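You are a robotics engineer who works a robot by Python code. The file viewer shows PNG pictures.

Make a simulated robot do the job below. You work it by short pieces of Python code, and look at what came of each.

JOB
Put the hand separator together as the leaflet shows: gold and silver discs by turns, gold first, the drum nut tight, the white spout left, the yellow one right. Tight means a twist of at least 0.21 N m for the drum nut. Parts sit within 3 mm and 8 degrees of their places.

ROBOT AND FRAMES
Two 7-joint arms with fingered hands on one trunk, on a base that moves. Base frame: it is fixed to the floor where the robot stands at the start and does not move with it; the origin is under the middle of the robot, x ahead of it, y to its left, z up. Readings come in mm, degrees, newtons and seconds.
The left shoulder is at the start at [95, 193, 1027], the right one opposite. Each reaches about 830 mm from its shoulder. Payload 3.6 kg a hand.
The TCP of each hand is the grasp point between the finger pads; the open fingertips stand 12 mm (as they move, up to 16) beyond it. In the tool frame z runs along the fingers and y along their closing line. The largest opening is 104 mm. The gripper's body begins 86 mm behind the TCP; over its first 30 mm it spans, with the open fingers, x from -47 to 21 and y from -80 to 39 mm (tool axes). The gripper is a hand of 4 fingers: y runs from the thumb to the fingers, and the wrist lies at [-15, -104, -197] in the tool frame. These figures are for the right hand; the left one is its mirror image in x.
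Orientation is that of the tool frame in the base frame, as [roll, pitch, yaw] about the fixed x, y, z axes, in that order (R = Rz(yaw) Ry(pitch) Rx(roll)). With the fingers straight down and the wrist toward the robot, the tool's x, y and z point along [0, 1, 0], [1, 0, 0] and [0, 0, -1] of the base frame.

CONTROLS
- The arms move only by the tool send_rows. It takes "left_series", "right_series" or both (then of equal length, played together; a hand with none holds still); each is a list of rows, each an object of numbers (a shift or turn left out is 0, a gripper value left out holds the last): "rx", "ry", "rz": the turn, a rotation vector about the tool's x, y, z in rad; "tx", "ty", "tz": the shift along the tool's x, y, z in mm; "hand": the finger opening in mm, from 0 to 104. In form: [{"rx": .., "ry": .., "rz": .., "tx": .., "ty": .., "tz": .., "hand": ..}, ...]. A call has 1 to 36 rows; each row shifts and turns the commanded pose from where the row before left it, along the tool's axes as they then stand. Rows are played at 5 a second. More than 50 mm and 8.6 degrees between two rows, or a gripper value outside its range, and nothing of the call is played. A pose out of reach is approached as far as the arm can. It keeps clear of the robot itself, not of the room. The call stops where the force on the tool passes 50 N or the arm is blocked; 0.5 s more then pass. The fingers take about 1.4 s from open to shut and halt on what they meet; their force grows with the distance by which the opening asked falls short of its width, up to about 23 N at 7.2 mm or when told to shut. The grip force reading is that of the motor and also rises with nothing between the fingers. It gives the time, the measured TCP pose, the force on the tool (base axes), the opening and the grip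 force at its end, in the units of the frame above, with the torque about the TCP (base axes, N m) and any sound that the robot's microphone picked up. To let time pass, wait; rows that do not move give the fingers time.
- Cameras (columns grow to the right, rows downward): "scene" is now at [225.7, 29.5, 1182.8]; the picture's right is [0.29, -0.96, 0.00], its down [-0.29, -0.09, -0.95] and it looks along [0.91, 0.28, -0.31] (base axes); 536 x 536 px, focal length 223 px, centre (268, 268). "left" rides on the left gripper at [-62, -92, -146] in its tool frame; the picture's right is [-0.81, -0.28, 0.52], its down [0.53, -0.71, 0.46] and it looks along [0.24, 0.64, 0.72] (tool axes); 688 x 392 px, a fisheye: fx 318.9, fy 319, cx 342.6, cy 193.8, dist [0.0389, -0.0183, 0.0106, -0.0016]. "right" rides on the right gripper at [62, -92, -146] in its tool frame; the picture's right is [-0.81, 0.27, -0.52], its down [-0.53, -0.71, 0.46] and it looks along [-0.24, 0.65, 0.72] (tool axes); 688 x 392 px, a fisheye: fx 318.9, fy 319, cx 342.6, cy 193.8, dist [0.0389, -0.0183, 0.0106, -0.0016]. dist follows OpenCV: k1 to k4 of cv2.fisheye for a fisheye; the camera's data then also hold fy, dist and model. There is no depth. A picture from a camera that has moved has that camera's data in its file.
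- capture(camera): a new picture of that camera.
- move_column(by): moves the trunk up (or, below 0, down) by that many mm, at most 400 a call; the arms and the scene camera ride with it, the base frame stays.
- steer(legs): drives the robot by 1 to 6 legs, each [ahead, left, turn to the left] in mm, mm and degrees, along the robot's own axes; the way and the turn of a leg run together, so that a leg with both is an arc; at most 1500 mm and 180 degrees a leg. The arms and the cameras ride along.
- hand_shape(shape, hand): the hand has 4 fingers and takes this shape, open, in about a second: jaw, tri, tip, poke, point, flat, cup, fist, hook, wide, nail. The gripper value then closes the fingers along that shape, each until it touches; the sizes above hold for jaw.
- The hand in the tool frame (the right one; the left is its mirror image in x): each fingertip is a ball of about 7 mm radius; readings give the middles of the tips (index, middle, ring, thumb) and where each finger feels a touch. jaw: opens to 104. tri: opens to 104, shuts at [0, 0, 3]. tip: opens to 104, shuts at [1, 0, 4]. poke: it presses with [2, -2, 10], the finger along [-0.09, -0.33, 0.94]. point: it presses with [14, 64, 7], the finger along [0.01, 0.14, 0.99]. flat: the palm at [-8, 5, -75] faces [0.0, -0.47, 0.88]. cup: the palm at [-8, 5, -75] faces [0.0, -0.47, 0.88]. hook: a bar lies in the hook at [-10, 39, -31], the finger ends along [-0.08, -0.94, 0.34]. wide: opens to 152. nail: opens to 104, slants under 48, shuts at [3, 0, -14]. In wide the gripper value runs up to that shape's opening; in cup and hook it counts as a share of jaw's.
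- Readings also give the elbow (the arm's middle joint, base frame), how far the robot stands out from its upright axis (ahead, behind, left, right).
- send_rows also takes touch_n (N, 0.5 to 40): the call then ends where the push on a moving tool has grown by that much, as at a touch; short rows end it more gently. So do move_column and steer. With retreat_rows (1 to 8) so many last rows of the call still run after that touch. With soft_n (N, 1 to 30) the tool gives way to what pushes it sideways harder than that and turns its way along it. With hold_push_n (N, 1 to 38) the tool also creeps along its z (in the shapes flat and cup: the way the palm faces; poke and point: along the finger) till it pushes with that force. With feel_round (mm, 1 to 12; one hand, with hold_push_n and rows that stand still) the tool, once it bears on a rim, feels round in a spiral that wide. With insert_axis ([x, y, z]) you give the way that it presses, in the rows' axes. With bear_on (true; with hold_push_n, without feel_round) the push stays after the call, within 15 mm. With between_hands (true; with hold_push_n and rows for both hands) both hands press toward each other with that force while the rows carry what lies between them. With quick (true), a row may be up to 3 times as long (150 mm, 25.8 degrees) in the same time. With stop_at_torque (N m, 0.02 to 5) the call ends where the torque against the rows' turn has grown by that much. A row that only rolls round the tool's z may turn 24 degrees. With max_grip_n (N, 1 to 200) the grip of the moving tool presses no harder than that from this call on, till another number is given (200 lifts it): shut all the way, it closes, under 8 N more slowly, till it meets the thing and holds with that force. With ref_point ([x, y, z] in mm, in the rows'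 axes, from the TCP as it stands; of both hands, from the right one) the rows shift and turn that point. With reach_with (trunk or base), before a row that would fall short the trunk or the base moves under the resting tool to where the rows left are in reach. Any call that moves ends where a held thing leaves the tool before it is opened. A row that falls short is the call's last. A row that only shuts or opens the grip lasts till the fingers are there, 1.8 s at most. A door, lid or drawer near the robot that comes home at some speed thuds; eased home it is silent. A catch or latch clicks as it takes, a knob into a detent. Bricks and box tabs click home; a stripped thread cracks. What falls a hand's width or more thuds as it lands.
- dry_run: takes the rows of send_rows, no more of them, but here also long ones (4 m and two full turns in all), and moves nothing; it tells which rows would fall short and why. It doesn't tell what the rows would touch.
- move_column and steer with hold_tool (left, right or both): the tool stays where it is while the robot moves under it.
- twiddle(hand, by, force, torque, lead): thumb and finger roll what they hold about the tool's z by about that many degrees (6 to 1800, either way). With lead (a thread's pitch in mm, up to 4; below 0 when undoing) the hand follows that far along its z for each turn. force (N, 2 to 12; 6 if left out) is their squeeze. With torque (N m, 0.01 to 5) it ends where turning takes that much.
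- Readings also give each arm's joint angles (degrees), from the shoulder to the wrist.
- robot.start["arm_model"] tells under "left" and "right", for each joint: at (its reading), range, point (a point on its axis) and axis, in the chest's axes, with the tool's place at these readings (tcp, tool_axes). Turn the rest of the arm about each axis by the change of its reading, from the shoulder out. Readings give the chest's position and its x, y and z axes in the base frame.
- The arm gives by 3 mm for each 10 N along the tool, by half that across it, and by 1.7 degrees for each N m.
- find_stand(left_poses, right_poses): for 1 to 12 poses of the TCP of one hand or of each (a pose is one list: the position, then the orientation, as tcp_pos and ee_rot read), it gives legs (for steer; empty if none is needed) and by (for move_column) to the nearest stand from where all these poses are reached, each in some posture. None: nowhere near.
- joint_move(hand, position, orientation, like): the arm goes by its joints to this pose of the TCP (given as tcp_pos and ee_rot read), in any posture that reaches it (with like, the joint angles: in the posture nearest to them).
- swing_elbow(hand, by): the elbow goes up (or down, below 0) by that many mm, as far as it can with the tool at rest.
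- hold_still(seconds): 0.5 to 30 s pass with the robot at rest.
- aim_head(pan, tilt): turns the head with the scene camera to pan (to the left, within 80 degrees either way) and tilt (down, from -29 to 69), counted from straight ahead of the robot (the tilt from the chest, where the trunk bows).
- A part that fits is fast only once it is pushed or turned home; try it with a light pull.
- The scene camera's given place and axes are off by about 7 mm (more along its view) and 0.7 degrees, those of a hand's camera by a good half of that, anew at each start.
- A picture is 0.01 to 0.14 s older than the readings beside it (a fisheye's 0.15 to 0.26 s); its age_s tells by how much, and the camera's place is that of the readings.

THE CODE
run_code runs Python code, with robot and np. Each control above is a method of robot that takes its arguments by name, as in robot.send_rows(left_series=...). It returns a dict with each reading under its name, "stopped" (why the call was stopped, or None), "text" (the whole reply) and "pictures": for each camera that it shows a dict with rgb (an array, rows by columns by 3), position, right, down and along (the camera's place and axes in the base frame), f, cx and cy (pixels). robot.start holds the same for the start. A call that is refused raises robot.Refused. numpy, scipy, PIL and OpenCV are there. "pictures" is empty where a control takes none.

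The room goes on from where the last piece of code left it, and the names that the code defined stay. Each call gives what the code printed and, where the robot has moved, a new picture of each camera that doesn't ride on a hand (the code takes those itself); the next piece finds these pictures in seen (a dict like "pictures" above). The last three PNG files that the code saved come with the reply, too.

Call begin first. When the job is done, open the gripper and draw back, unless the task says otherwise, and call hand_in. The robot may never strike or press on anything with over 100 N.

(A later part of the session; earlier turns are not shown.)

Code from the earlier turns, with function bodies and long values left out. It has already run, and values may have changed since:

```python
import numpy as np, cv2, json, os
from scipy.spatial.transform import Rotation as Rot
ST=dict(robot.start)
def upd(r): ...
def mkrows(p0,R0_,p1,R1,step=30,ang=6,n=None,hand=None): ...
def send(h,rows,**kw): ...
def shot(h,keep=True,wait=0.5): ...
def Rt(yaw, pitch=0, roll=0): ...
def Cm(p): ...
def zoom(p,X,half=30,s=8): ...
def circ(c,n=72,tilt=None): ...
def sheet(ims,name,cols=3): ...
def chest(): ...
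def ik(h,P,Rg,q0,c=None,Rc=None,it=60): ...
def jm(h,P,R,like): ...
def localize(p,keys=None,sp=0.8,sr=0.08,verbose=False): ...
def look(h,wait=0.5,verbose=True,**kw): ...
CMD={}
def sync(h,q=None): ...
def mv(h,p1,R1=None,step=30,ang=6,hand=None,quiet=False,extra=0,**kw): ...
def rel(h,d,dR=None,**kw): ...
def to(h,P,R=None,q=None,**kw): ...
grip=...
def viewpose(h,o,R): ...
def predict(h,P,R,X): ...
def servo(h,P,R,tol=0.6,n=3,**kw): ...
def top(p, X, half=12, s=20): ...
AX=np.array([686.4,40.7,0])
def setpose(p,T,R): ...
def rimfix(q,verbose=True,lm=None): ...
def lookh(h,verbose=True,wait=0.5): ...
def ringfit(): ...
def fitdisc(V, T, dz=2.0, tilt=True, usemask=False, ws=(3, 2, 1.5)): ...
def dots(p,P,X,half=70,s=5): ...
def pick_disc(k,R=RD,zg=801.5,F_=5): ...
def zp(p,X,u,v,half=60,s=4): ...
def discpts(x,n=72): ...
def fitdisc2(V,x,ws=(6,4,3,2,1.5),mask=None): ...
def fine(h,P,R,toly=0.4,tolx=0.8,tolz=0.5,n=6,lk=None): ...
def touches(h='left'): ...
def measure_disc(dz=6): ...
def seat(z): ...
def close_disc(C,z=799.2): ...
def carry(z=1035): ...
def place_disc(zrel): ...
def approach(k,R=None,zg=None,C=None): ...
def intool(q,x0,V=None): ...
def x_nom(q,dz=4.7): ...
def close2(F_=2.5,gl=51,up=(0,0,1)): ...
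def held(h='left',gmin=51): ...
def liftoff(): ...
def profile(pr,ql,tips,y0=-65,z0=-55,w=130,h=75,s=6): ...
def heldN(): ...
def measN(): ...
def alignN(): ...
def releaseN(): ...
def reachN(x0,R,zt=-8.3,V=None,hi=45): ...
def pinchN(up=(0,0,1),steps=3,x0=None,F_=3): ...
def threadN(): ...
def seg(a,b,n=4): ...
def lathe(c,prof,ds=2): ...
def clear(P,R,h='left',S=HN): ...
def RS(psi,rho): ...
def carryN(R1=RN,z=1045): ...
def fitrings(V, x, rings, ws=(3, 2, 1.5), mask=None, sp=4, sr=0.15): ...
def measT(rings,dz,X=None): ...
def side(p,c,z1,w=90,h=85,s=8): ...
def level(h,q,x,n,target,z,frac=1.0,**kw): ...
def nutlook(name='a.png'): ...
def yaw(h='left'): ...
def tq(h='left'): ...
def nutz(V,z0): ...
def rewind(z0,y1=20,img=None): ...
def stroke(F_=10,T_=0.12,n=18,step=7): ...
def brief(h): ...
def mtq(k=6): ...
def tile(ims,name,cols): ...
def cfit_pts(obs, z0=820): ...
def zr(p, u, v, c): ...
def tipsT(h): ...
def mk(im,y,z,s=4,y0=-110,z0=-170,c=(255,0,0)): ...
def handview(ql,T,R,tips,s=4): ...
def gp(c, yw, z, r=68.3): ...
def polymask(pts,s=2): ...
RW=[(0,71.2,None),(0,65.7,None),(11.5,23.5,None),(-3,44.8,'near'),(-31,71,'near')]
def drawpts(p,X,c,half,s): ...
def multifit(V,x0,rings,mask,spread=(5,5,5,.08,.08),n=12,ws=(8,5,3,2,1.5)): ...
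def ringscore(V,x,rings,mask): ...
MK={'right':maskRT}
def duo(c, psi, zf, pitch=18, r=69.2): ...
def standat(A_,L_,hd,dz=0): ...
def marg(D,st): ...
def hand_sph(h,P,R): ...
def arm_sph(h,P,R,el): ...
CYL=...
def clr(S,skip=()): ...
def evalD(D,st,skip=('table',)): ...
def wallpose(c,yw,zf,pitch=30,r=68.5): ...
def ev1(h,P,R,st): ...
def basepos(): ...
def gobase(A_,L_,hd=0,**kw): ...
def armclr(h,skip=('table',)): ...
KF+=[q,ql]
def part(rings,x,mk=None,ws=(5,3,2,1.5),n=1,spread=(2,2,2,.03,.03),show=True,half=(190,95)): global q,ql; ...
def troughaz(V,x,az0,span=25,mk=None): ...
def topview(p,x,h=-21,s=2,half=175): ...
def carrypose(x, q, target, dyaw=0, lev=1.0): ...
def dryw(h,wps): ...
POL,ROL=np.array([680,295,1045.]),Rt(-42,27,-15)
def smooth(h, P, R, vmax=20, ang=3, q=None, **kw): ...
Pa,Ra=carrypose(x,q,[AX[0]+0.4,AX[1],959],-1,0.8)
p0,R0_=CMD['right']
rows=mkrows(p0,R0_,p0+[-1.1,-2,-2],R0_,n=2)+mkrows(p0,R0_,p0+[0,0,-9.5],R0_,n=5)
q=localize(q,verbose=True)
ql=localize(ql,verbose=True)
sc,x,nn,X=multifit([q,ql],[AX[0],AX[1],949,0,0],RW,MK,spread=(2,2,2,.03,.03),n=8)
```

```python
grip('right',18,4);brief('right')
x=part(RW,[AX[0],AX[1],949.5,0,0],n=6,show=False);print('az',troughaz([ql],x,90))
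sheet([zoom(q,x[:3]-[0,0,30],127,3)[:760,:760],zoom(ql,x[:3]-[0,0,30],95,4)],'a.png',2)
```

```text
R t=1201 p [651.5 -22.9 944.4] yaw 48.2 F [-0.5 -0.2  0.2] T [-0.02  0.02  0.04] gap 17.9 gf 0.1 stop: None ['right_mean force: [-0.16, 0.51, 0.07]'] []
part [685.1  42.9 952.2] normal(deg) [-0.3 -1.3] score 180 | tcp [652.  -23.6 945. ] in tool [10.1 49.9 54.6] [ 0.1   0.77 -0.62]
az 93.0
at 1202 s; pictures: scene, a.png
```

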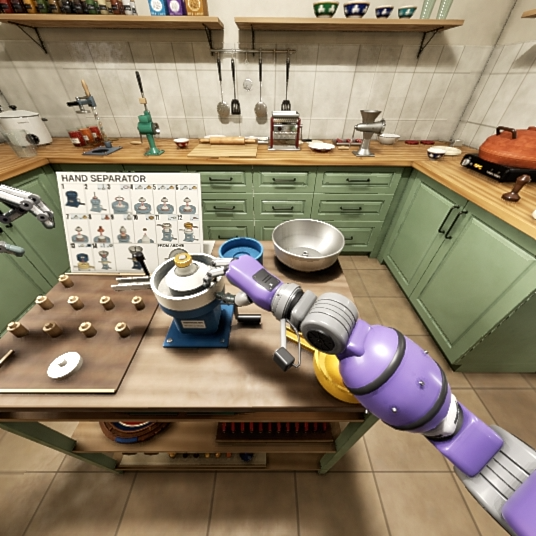

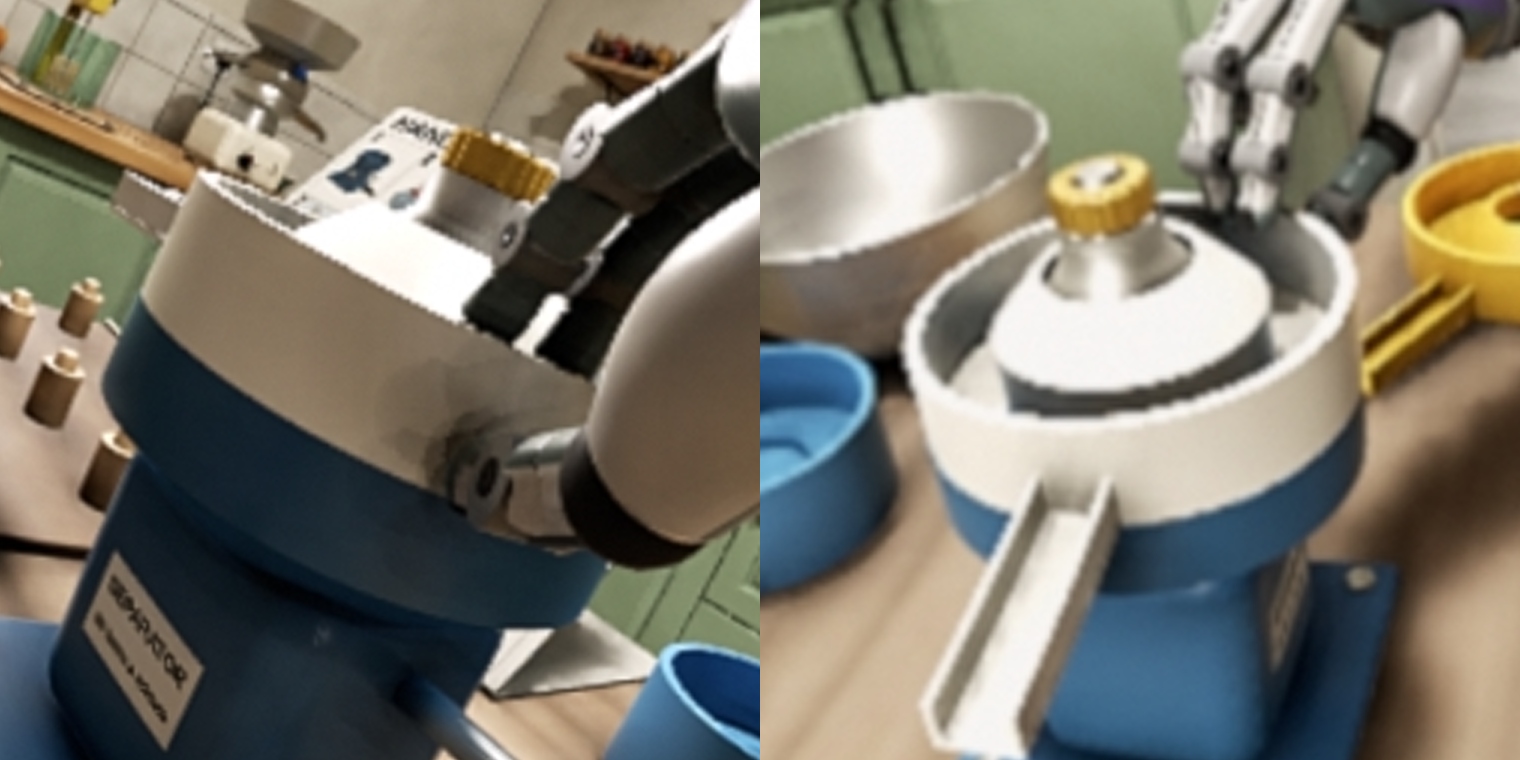

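```python
rel('right',[-1,-1,10],step=3,touch_n=3,quiet=True);rel('right',[-8,-10,30],step=6,touch_n=4)
to('right',(660,-110,1080),Rt(40,10));print(armclr('right'))
x=part(RW,[AX[0],AX[1],950,0,0],n=5);print('az',troughaz([ql],x,90),troughaz([q],x,90))
sheet([topview(q,x),topview(ql,x)],'b.png',2)
```

```text
R t=1205 p [641.7 -34.2 981.2] yaw 48.2 F [1.  0.6 0.7] T [-0.03  0.01  0.01] gap 17.8 gf 0.0 stop: None [] []
R t=1207 p [ 661.5 -108.6 1083.9] yaw 40.1 F [ 0.4 -0.3 -0.8] T [-0.    0.02  0.  ] gap 17.8 gf 0.0 stop: None [] []
{}
part [686.6  39.4 950.8] normal(deg) [-0.3  0.1] score 322 | tcp [ 661.3 -108.9 1082.4] in tool [ 96.4  89.9 150.3] [ 0.01  0.17 -0.98]
az 92.5 92.0
at 1207 s; pictures: scene, a.png, b.png
```

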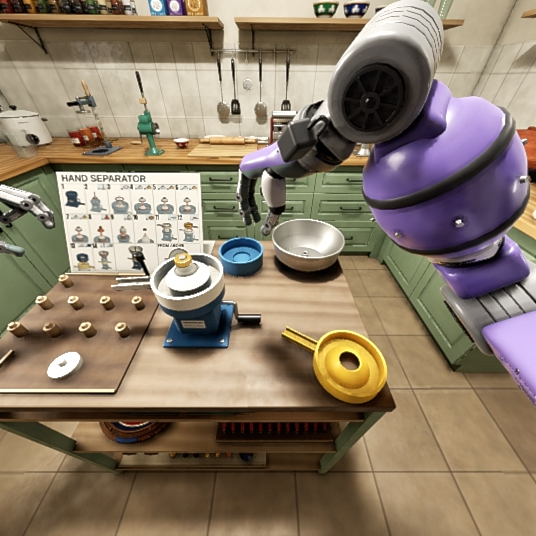

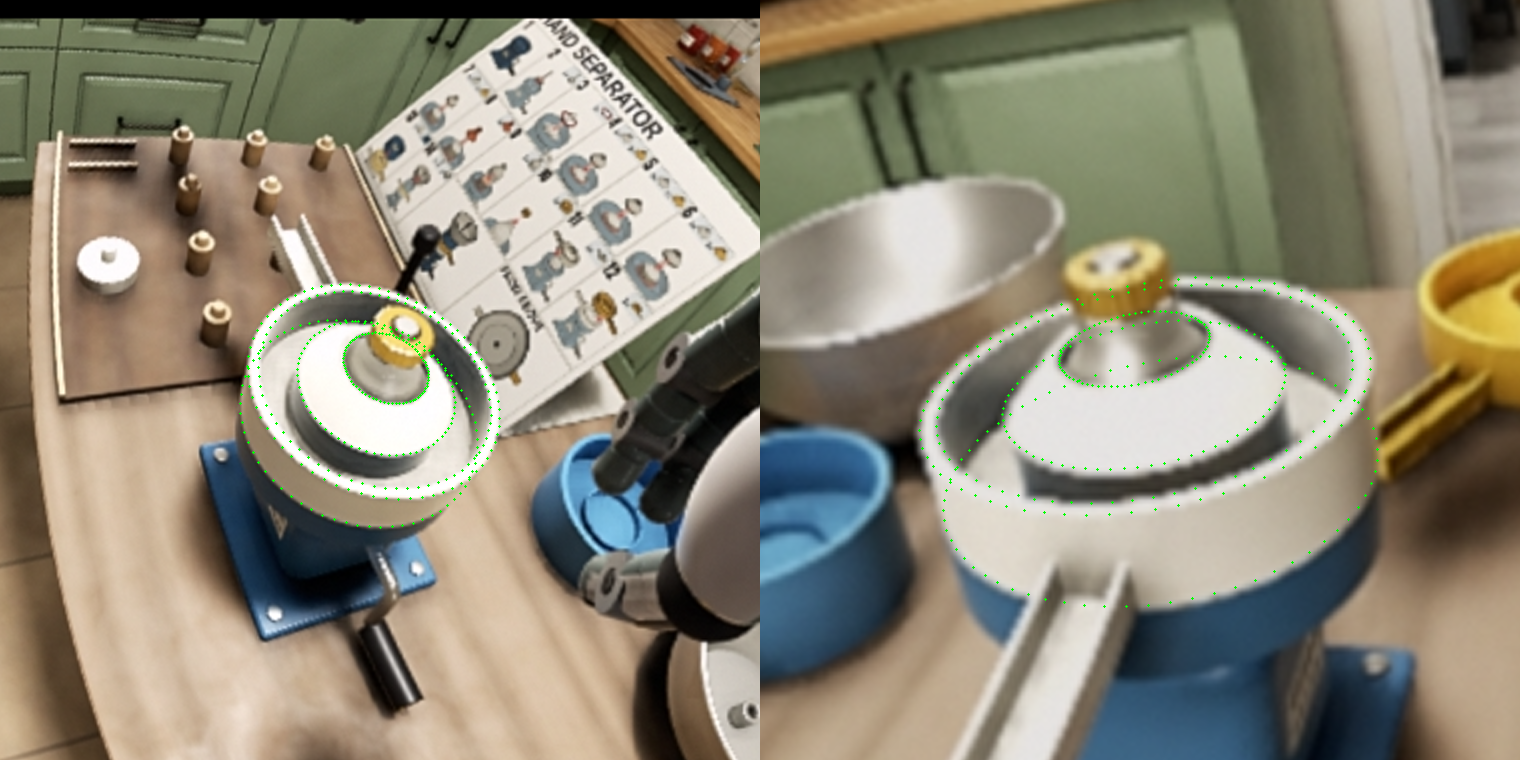

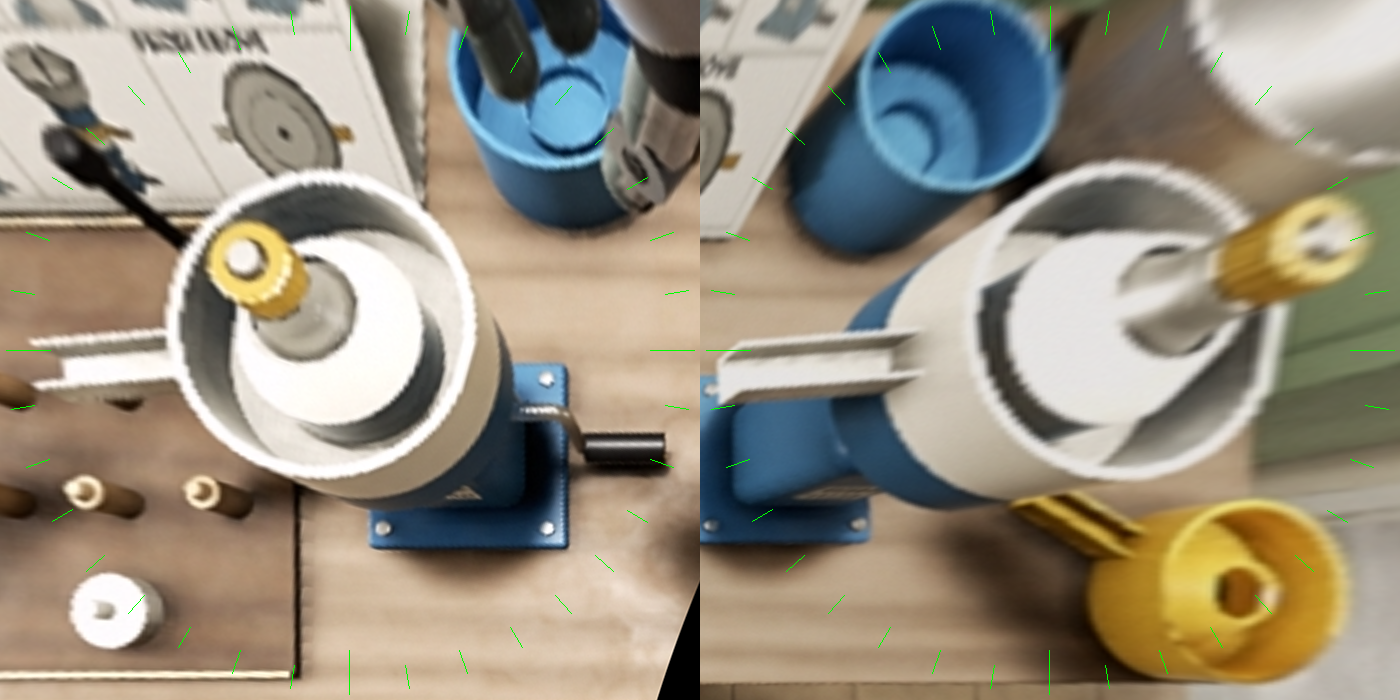

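```python
KF+=[q,ql]
CYL['hous']=[(*AX[:2],71,781,951),(*AX[:2],45,900,960),(*AX[:2],17,900,994),(686,130,13,915,945),(686,160,13,915,945),(686,190,13,915,940)]
RY=[(0,71.2,None),(0,65.7,None),(-5,20.7,None),(-28.3,46.6,None),(-31,71,'near')]
to('left',(640,150,1110),Rt(-30,10,-20),quiet=True)
to('right',(600,-330,1000),Rt(80,20));print(armclr('right'))
to('left',(620,-30,1080),Rt(-35,0,-15));print(armclr('left'))
x=part(RY,[575,-291,816,0,0],n=5,spread=(3,3,0,0,0));azy=troughaz([ql,q],x,52);print(azy)
P,R=wallpose(x,112,804.5);P2,R2=wallpose([600,-285],42,808)
print(dryw('right',[(P+[0,0,40],R),(P,R),(P2,R2)]))
```

```text
R t=1211 p [ 600.9 -331.9 1000. ] yaw 79.6 F [ 0.5 -0.8 -1. ] T [-0.01  0.02  0.03] gap 17.8 gf 0.1 stop: None [] []
{}
L t=1213 p [ 620.   -28.  1079.9] yaw -35.2 F [ 0.8 -0.2 -1. ] T [-0.    0.02  0.04] gap 49.0 gf 0.2 stop: None [] []
{'hous': 110}
part [ 575.  -295.4  814.5] normal(deg) [ 0.  -0.3] score 383 | tcp [ 600.8 -331.4  998.8] in tool [ 31.6 -33.6 183.9] [-0.    0.34 -0.94]
57.5
['every row is in reach', 'right fingertips at the last pose, as now bent (base frame): [[619.0, -146.0, 810.0], [634.0, -155.0, 810.0], [622.0, -206.0, 850.0], [611.0, -175.0, 794.0]]']
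at 1214 s; pictures: scene, a.png
```

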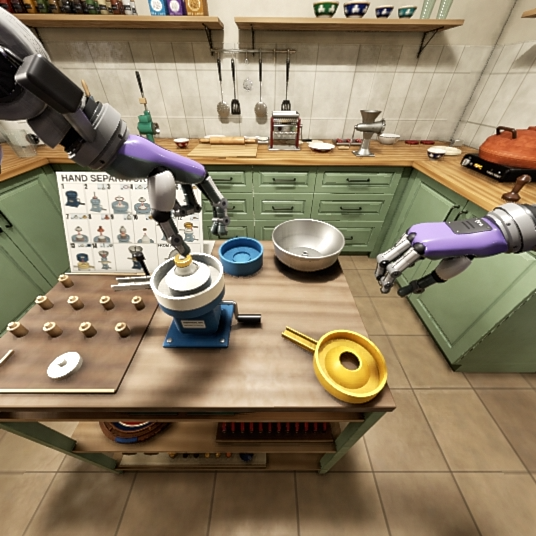

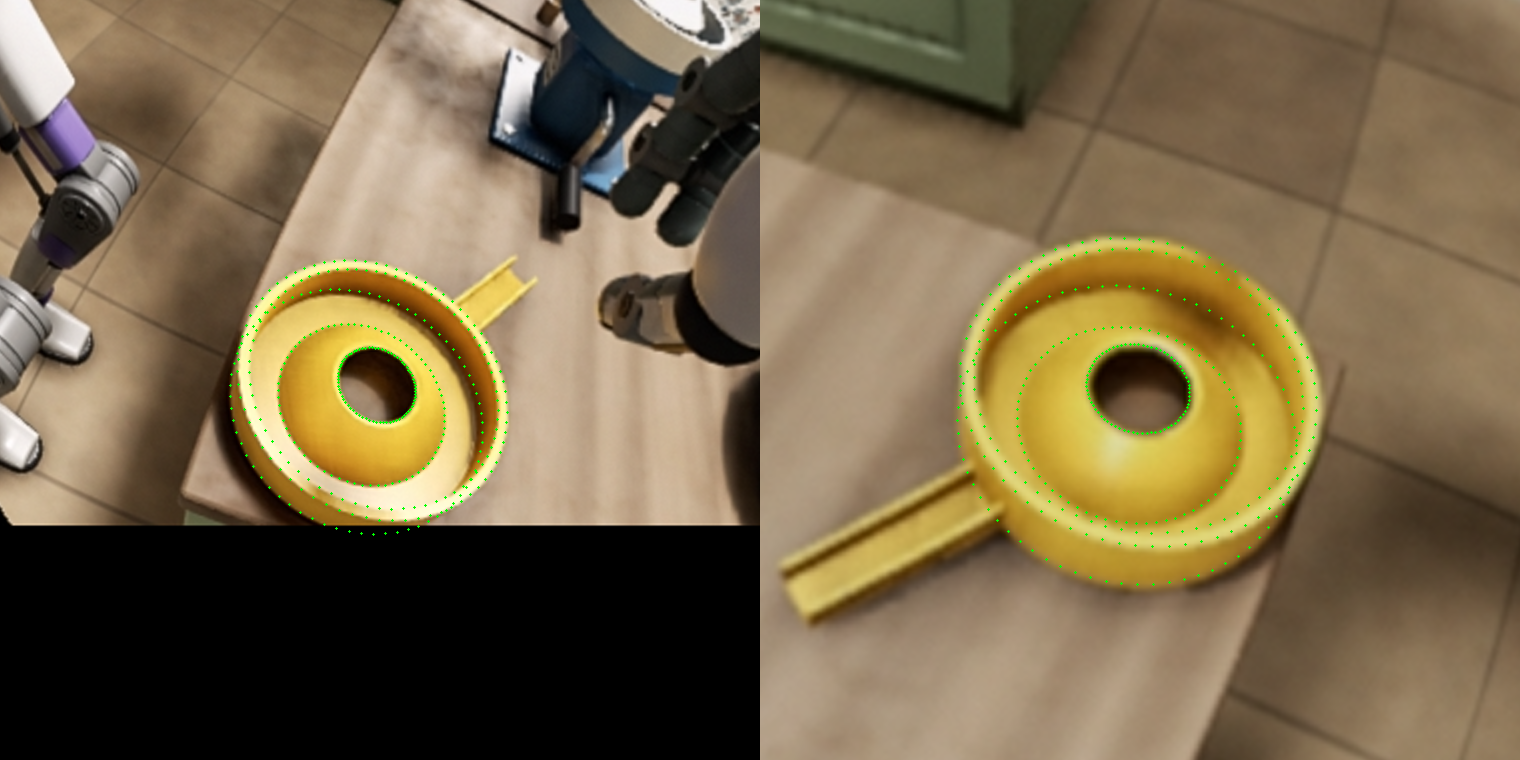

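```python
def turnrows(h,c0,c1,dyaw,n):
    p0,R0_=CMD[h];c0=np.array([c0[0],c0[1],0.]);c1=np.array([c1[0],c1[1],0.]);s=(1-np.cos(np.linspace(0,np.pi,n+1)))/2;PS=[]
    for a in s:
        Rz=Rot.from_euler('z',dyaw*a,degrees=True).as_matrix();PS.append((c0+(c1-c0)*a+Rz@(p0-c0),Rz@R0_))
    rows=[]
    for (pa,Ra),(pb,Rb) in zip(PS[:-1],PS[1:]): rows+=mkrows(pa,Ra,pb,Rb,n=1)
    return rows,PS[-1]
def stroke(x,yw,dyaw,c1):
    global q
    P,R=wallpose(x,yw,804.8)
    to('right',P+[0,0,45],R,hand=18,step=20,quiet=True);q=fine('right',P+[0,0,45],R,n=2,toly=1.2,tolx=2,tolz=1.2)
    r=to('right',P,R,q=q,step=4,touch_n=3)
    if r['stopped']: return False
    grip('right',0,4,max_grip_n=11);brief('right')
    mv('right',P+[0,0,3],R,step=2,quiet=True)
    rows,(Pe,Re)=turnrows('right',x,c1,dyaw,30)
    d=robot.dry_run(right_series=rows)['text'].split('\n')[0];print(d)
    if not d.startswith('every'): return False
    send('right',rows);CMD['right']=(Pe,Re);brief('right');print(ST['right_fingertips'],ST['right_joint angles'])
    return True
ok=stroke(x,114,-74,[595,-285])
x=part(RY,[595,-285,818,0,0],n=6,spread=(4,4,2,.03,.03));print(troughaz([ql],x,-16))
```

```text
fine 0 err tool [-1.62  2.85  1.01] ang 0.39 0
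  fine 1 err tool [ 1.64 -0.99 -0.23] ang 0.37 0
R t=1220 p [ 603.6 -358.7  800.9] yaw 114.6 F [-0.6  0.1 -0.4] T [0.   0.   0.03] gap 17.8 gf 0.0 stop: None [] []
R t=1222 p [ 603.6 -358.7  800.8] yaw 114.5 F [-0.3  0.1  0. ] T [-0.04  0.    0.01] gap 0.0 gf 10.5 stop: None ['right_mean force: [-0.13, -0.09, 0.2]', 'right_touch: [[7.8, 0.0, 2.4], [-9.9, 1.1, 1.8], -, [-0.1, -4.0, 5.0]]'] []
every row is in reach
R t=1229 p [ 539.  -330.2  806. ] yaw 40.5 F [-0.8 -0.2 -1.4] T [-0.04  0.06 -0.02] gap 1.0 gf 11.6 stop: None ['right_touch: [[10.0, 1.0, 2.7], [-7.9, 2.4, 0.5], -, [0.8, -3.5, 3.9]]'] []
[[9.5, 6.0, 4.0], [-8.3, 6.0, 3.4], [-24.9, -4.1, -66.7], [-0.5, -7.9, 2.3]] [-13.1, 77.9, 2.4, 130.8, 127.9, 3.1, -73.8]
part [ 596.6 -297.5  813.5] normal(deg) [ 1.8 -3.6] score 114 | tcp [ 539.2 -329.4  805.2] in tool [-12.8  60.   24.8] [-0.07  0.48 -0.87]
-14.5
at 1229 s; pictures: scene, a.png
```

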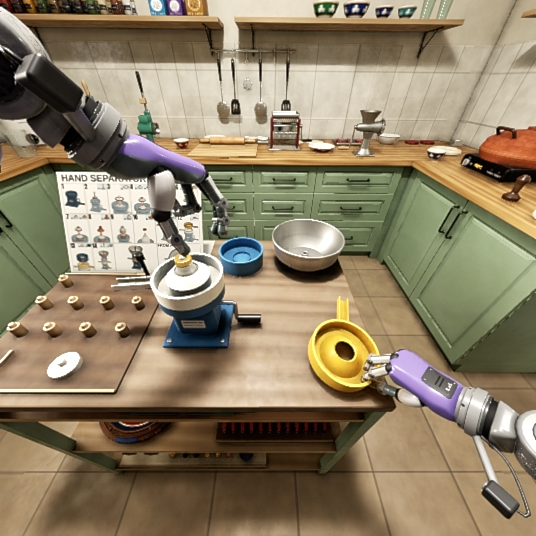

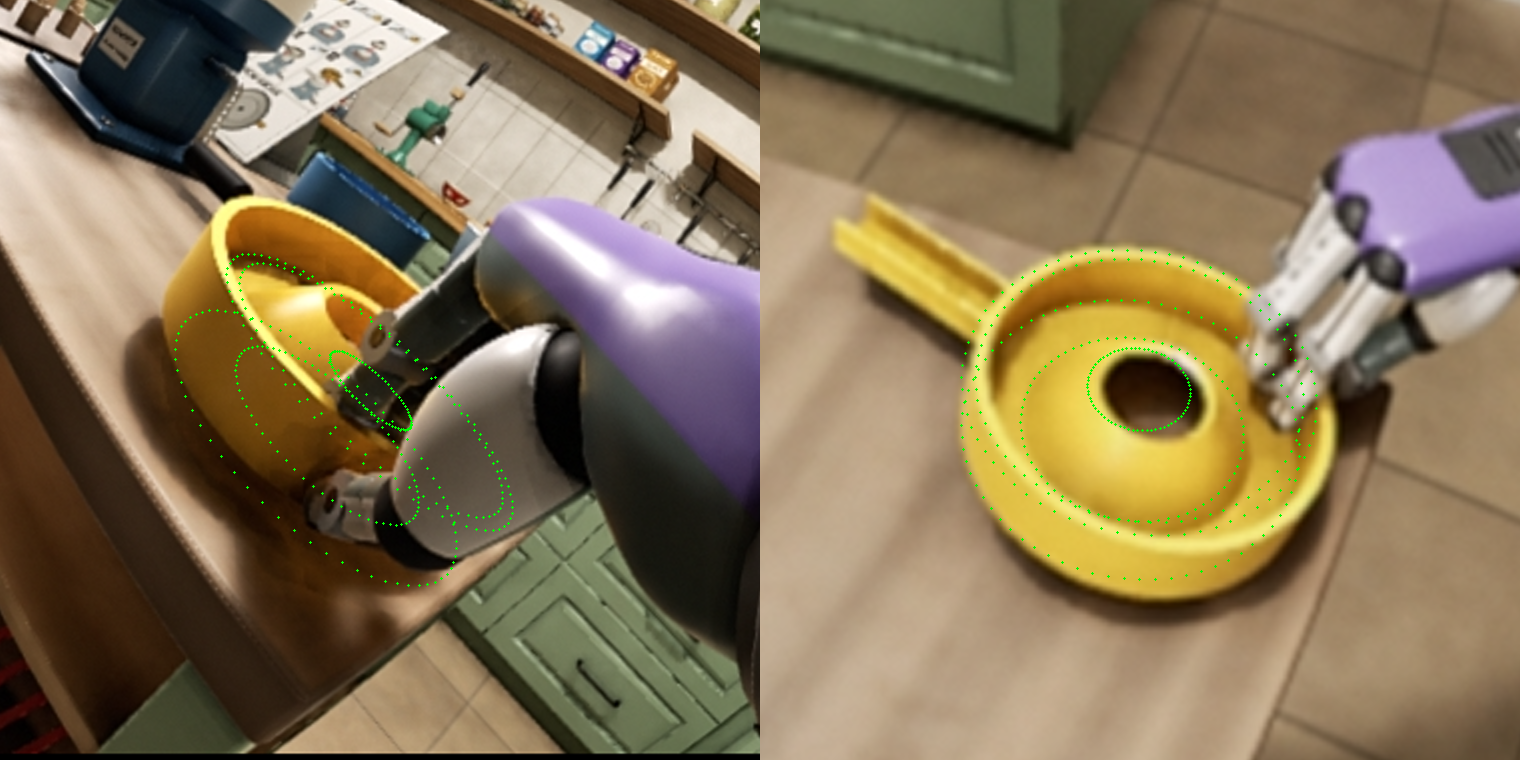

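```python
best=max((multifit([q,ql],[590,-286,z_,tx,ty],RY,MK,spread=(3,3,2,.03,.03),n=3) for z_,tx,ty in[(824,.06,-.08),(828,.1,-.13),(832,.14,-.18)]),key=lambda b:b[0])
sc,x,nn,X=best;print(sc,x.round(2),np.degrees(nn[:2]).round(1),'in tool',(q['R'].T@(x[:3]-q['tcp'])).round(1),(q['R'].T@nn).round(3))
sheet([drawpts(q,X,x[:3],190,2),drawpts(ql,X,x[:3],95,4)],'b.png',2)
upd(robot.hold_still(seconds=3));x=part(RY,x,n=4,show=False)
rel('right',[0,0,-4],step=2,touch_n=3)
grip('right',6,3,max_grip_n=3);grip('right',18,3)
rel('right',[0,0,45],step=8,touch_n=4)
x=part(RY,[592,-286,815,0,0],n=6,spread=(4,4,0,0,0));azy=troughaz([ql],x,-16);print(azy)
```

```text
258.99975496270804 [ 586.69 -284.29  832.1     0.13   -0.11] [-6.  -7.3] in tool [ 3.6 70.1  9.2] [-0.03  0.35 -0.94]
part [ 587.  -285.   832.3] normal(deg) [-6.2 -7.3] score 255 | tcp [ 539.4 -330.1  805.4] in tool [ 3.4 70.2  9.2] [-0.03  0.35 -0.94]
R t=1234 p [ 538.6 -329.8  802.9] yaw 40.5 F [-0.6  1.1 -1.2] T [-0.01  0.08 -0.01] gap 1.0 gf 11.0 stop: None ['right_touch: [[10.1, 1.2, 2.7], [-8.1, 2.2, 1.5], -, [1.5, -3.2, 4.3]]'] []
R t=1238 p [ 538.9 -329.1  845.3] yaw 40.4 F [-0.1 -0.3  0.6] T [-0.03 -0.    0.02] gap 18.5 gf 0.0 stop: None [] []
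part [ 584.7 -278.   816.6] normal(deg) [-0.8  2.4] score 127 | tcp [ 539.3 -329.4  845.9] in tool [ 9.8 44.3 59.2] [ 0.04  0.51 -0.86]
-7.0
at 1239 s; pictures: scene, b.png, a.png
```

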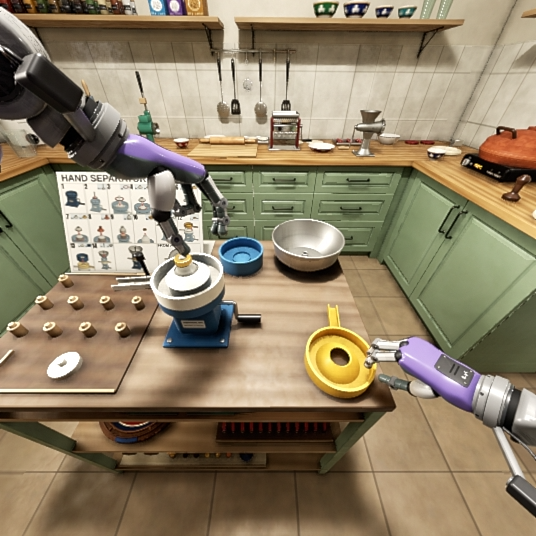

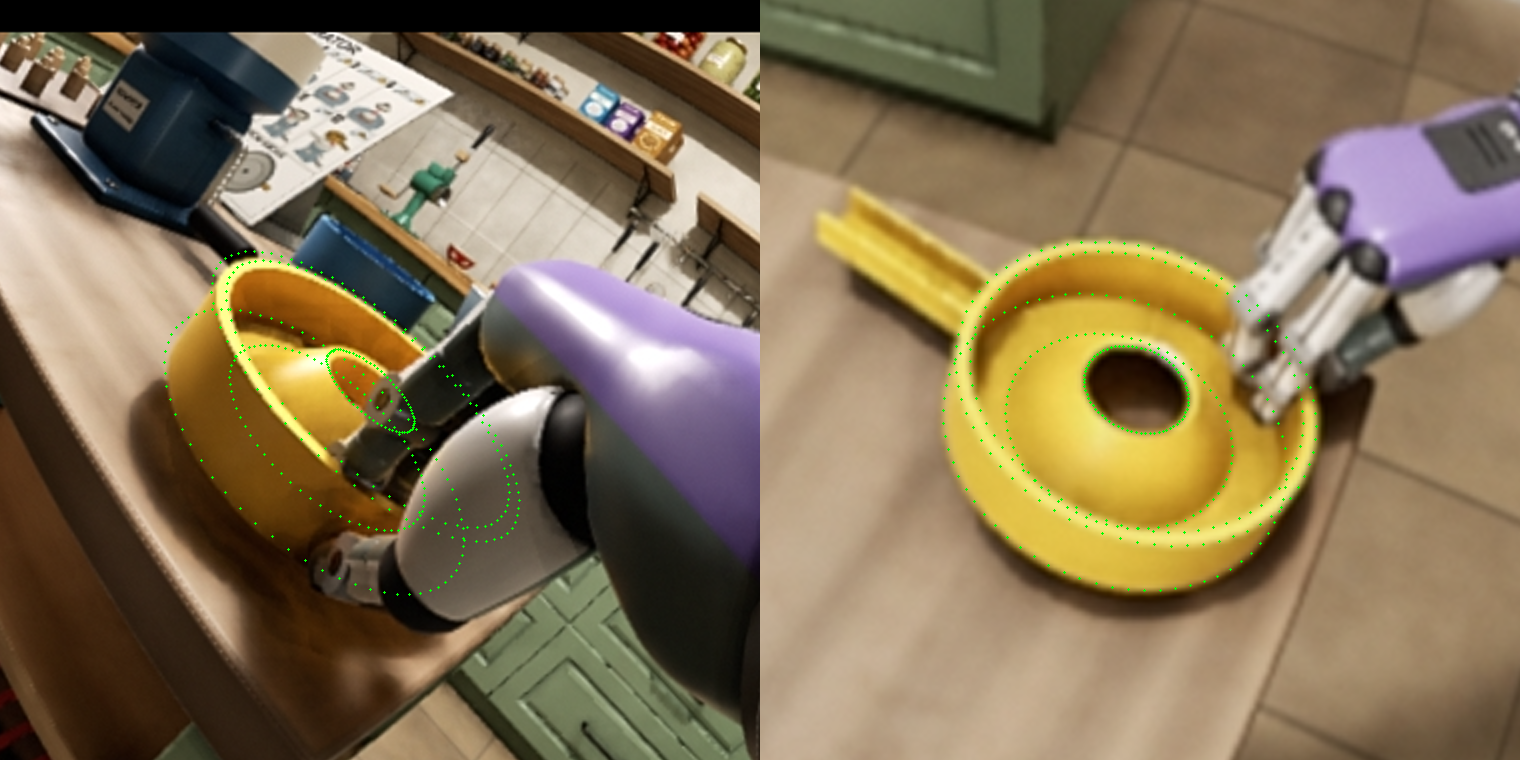

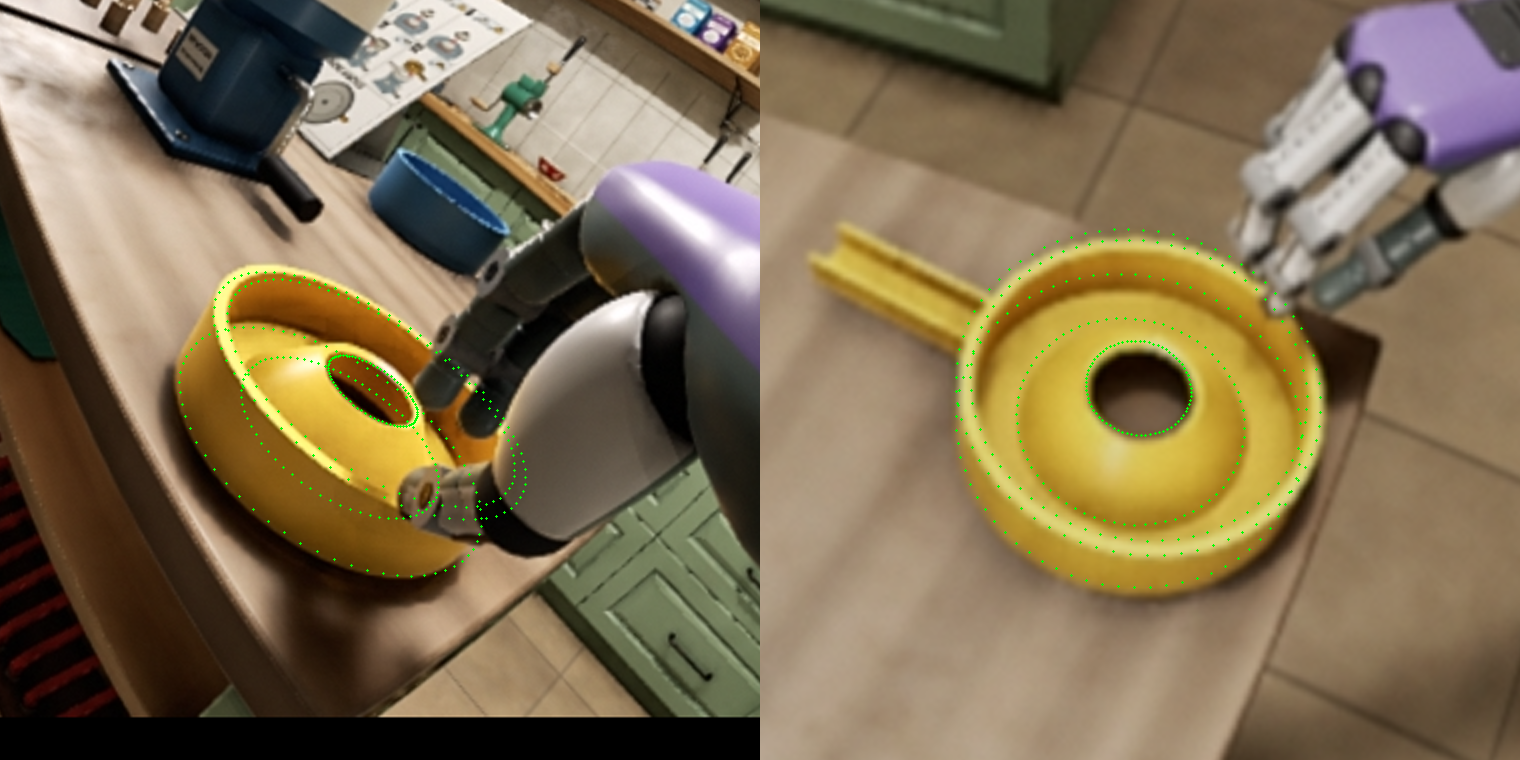

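```python
x=fitrings([ql],[584.7,-278,815.3,0,0],RY,mask=MK,sr=0.003,ws=(4,3,2,1.5))[0];print(x.round(1))
to('right',(590,-340,900),Rt(80,22));x=part(RY,[x[0],x[1],815,0,0],n=5,spread=(2,2,0,0,0),show=False);azy=troughaz([ql],x,-8);print(azy)
P,R=wallpose(x,112,803.5,21)
to('right',P+[0,0,45],R,hand=18,step=20,quiet=True);q=fine('right',P+[0,0,45],R,n=2,toly=1.2,tolx=2,tolz=1.2)
r=to('right',P,R,q=q,step=4,touch_n=3)
grip('right',0,4,max_grip_n=11);brief('right')
mv('right',P+[0,0,12],R,step=2,quiet=True)
x=part(RY,x+[0,0,12,0,0],n=6,spread=(2,2,2,.03,.03),show=False)
rows,(Pe,Re)=turnrows('right',x,[650,-270],-70,30)
d=robot.dry_run(right_series=rows)['text'].split('\n')[0];print(d)
if d.startswith('every'):
    send('right',rows);CMD['right']=(Pe,Re);brief('right');print(ST['right_fingertips'],ST['right_joint angles'])
    x=part(RY,[650,-270,x[2],0,0],n=8,spread=(3,3,3,.04,.04));print(troughaz([ql],x,-78))
```

```text
[ 582.8 -276.   816.7    0.     0. ]
R t=1241 p [ 590.3 -341.4  901.1] yaw 80.2 F [ 0.9 -0.3  0.6] T [ 0.01 -0.01 -0.02] gap 18.5 gf 0.0 stop: None [] []
part [ 584.3 -277.4  815.3] normal(deg) [ 0.3 -0.1] score 342 | tcp [ 590.1 -341.8  900.8] in tool [ 17.4  25.9 102.6] [-0.01  0.37 -0.93]
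-9.0
  fine 0 err tool [ 0.92 -0.72  0.7 ] ang 0.47 30
R t=1246 p [ 608.7 -340.6  802.4] yaw 111.9 F [-0.3 -0.   0.1] T [ 0.03 -0.02  0.01] gap 18.5 gf 0.1 stop: None [] []
R t=1248 p [ 609.  -340.6  802.7] yaw 111.9 F [-0.3 -1.   0.3] T [-0.04 -0.01  0.01] gap 0.3 gf 11.0 stop: None ['right_mean force: [-0.11, 0.03, -0.05]', 'right_touch: [[10.2, 1.8, 2.2], [-9.0, 2.7, 2.2], -, [0.0, -2.2, 5.1]]'] []
part [ 584.3 -277.6  828.5] normal(deg) [2.1 1.5] score 296 | tcp [ 608.5 -343.   814.2] in tool [-2.  70.2 11.4] [-0.04  0.37 -0.93]
every row is in reach
R t=1257 p [ 597. -317.  814.] yaw 42.2 F [ 0.   0.5 -0.6] T [0.02 0.02 0.02] gap 1.0 gf 10.7 stop: None ['right_touch: [[10.6, 2.1, 2.2], [-9.3, 3.4, 2.3], -, [0.2, -3.1, 5.1]]'] []
[[8.6, 6.6, 3.3], [-9.3, 6.9, 4.2], [-25.6, -3.4, -66.4], [0.2, -7.3, 3.1]] [-42.1, 106.3, 32.3, 124.9, 144.5, 12.0, -69.3]
part [ 649.6 -272.8  828.9] normal(deg) [ 1.7 -2.2] score 269 | tcp [ 596.7 -316.2  813.9] in tool [-3.3 69.2 10.3] [-0.05  0.35 -0.94]
-79.0
at 1257 s; pictures: scene, a.png
```

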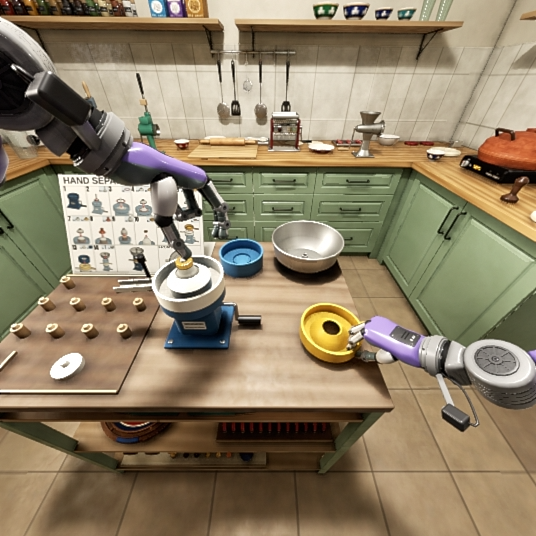

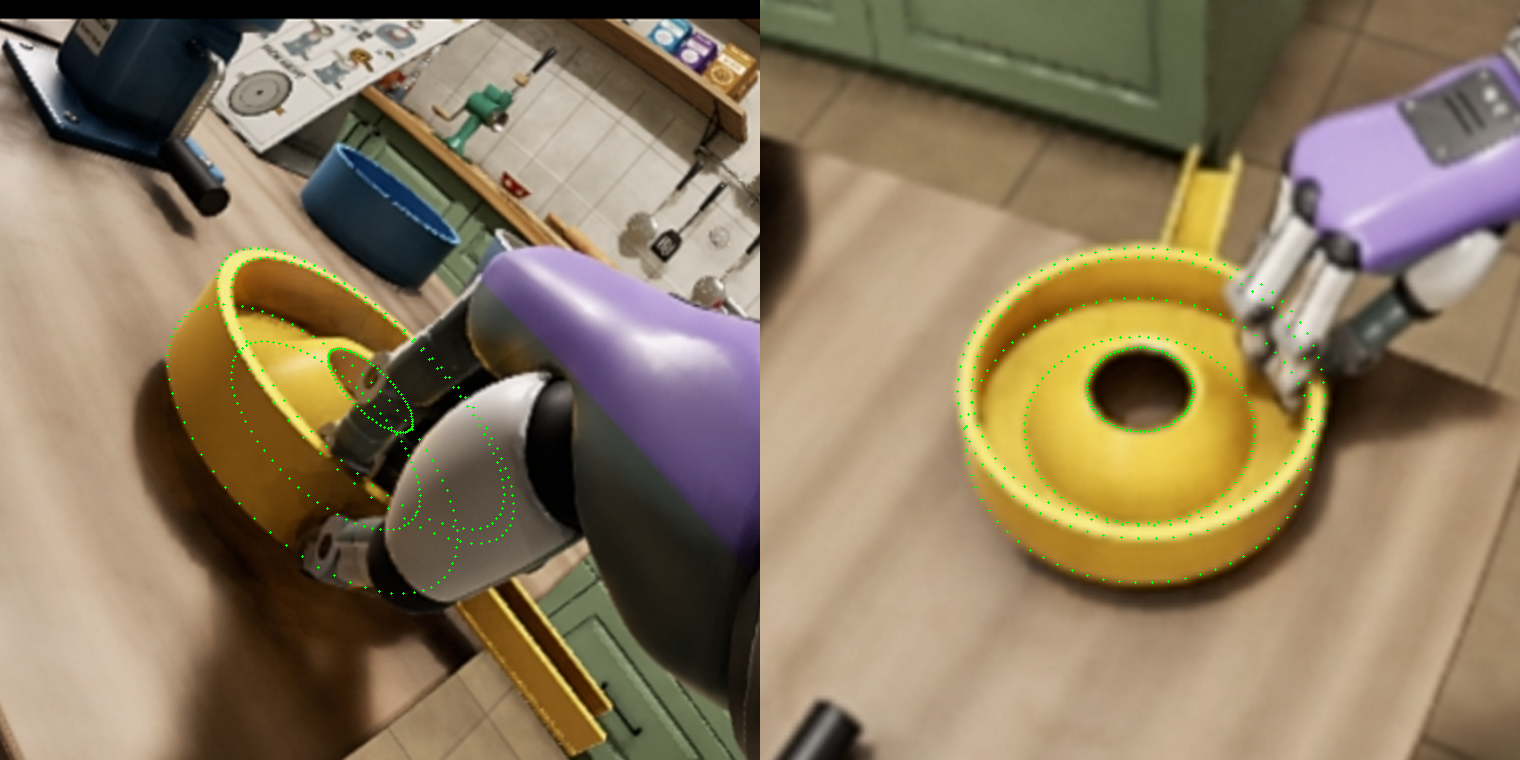

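```python
rel('right',[0,0,-12],step=2,touch_n=3)
grip('right',6,3,max_grip_n=3);grip('right',18,3)
rel('right',[0,0,60],step=8,touch_n=4);rel('right',[0,0,50],quiet=True)
print(chest()[0],ST['trunk travel left (down, up)'])
P,R=wallpose([650,-272],70,803.5,21)
qq,m,e=ik('right',P+[0,0,110],R,[80,55,-30,80,85,-75,-40]);print(qq.round(0),m,e.round(0))
jm('right',P+[0,0,110],R,qq)
x=part(RY,[650,-272,815.3,0,0],n=6,spread=(3,3,0,0,0));azy=troughaz([ql,q],x,-79);print(azy,chest()[0])
```

```text
R t=1259 p [ 597.  -316.4  801.1] yaw 42.2 F [ 0.  -0.6 -1.4] T [ 0.01 -0.01  0.01] gap 1.0 gf 11.2 stop: None ['right_touch: [[9.6, 1.5, 1.7], [-9.7, 3.1, 2.1], -, [0.1, -3.5, 4.6]]'] []
R t=1264 p [ 595.5 -316.3  861.2] yaw 42.2 F [-0.5 -0.3 -0.6] T [-0.   -0.01 -0.01] gap 17.1 gf 0.0 stop: None [] []
[ 214.93 -124.36 1130.8 ] [-354.0, 182.0]
[ 55.  62. -16. 108. 110. -65. -50.] 36.219040841845924 [ 316. -590.  992.]
R t=1267 p [ 626.3 -337.4  913.5] yaw 70.1 F [ 0.8 -0.2 -0.6] T [-0.01 -0.02  0.02] gap 17.1 gf 0.1 stop: None [] []
[54.3, 61.1, -15.3, 107.4, 109.5, -65.9, -49.8] [ 315. -589.  988.]
part [ 650.3 -271.4  816.3] normal(deg) [ 0.1 -0. ] score 391 | tcp [ 625.9 -337.5  913. ] in tool [ -0.1  30.5 115.7] [-0.    0.36 -0.93]
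-79.5 [ 213.51 -125.3  1132.4 ]
at 1268 s; pictures: scene, a.png
```

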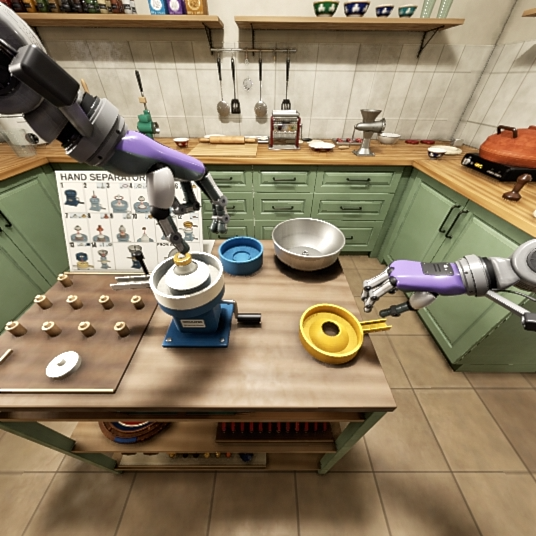

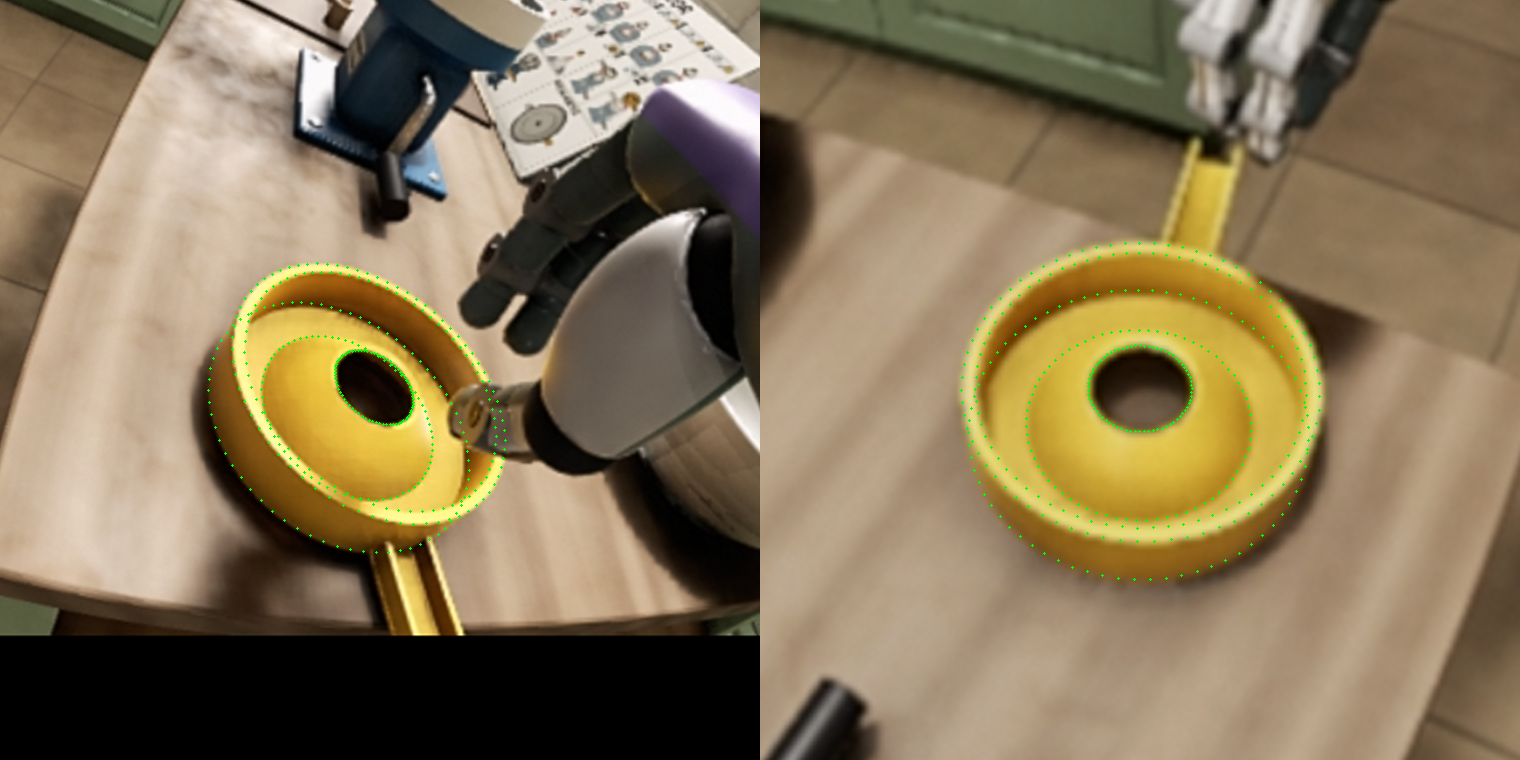

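```python
P,R=wallpose(x,69,803.5,19)
to('right',P+[0,0,45],R,q=q,hand=18,step=20,quiet=True);q=fine('right',P+[0,0,45],R,n=2,toly=1.2,tolx=2,tolz=1.2)
r=to('right',P,R,q=q,step=4,touch_n=3)
grip('right',0,4,max_grip_n=11);brief('right')
mv('right',P+[0,0,15],R,step=3,quiet=True)
x=part(RY,x+[0,0,15,0,0],n=6,spread=(2,2,2,.03,.03));azy=troughaz([ql,q],x,-79);print(azy)
to('left',(650,200,1100),Rt(-35,15,-15),quiet=True);to('left',POL,ROL)
P1,R1=carrypose(x,q,[x[0],x[1],1046],0,1);P2,R2=carrypose(x,q,[AX[0],AX[1],1046],-90-azy,1);P3,R3=carrypose(x,q,[AX[0],AX[1],981],-90-azy,1)
print(P1,P2,dryw('right',[(P1,R1),(P2,R2),(P3,R3)]))
x=part(RY,x,n=2,show=False)
```

```text
fine 0 err tool [ 0.03 -0.18 -0.19] ang 0.11 358
R t=1273 p [ 626.  -336.6  805.2] yaw 69.0 F [-0.2  0.4  0.3] T [-0.01 -0.01 -0.02] gap 17.1 gf 0.1 stop: None [] []
R t=1274 p [ 625.9 -336.7  804.9] yaw 69.0 F [0.5 0.  0.2] T [-0.04  0.01 -0.02] gap 0.0 gf 10.6 stop: None ['right_mean force: [-0.01, 0.17, 0.43]', 'right_touch: [[8.8, 2.1, 1.6], [-9.2, 3.4, 1.5], -, [0.3, -2.5, 3.9]]'] []
part [ 645.  -269.6  829.4] normal(deg) [2.1 0.8] score 258 | tcp [ 625.1 -335.7  817.7] in tool [ 5.1 68.9 11.1] [-0.03  0.35 -0.94]
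-81.5
L t=1280 p [ 679.3  295.5 1046.3] yaw -42.0 F [ 0.2  0.1 -1.5] T [ 0.02  0.02 -0.01] gap 49.0 gf 0.0 stop: None [] []
[ 625.6  -335.56 1032.63] [ 657.46  -21.65 1032.63] ['every row is in reach', 'right fingertips at the last pose, as now bent (base frame): [[632.0, 176.0, 966.0], [648.0, 172.0, 967.0], [655.0, 135.0, 1029.0], [637.0, 161.0, 962.0]]']
part [ 645.9 -271.6  828.4] normal(deg) [-0.   2.2] score 173 | tcp [ 624.6 -336.3  817.7] in tool [ 3.2 67.9 11.8] [ 0.01  0.36 -0.93]
at 1280 s; pictures: scene, a.png
```

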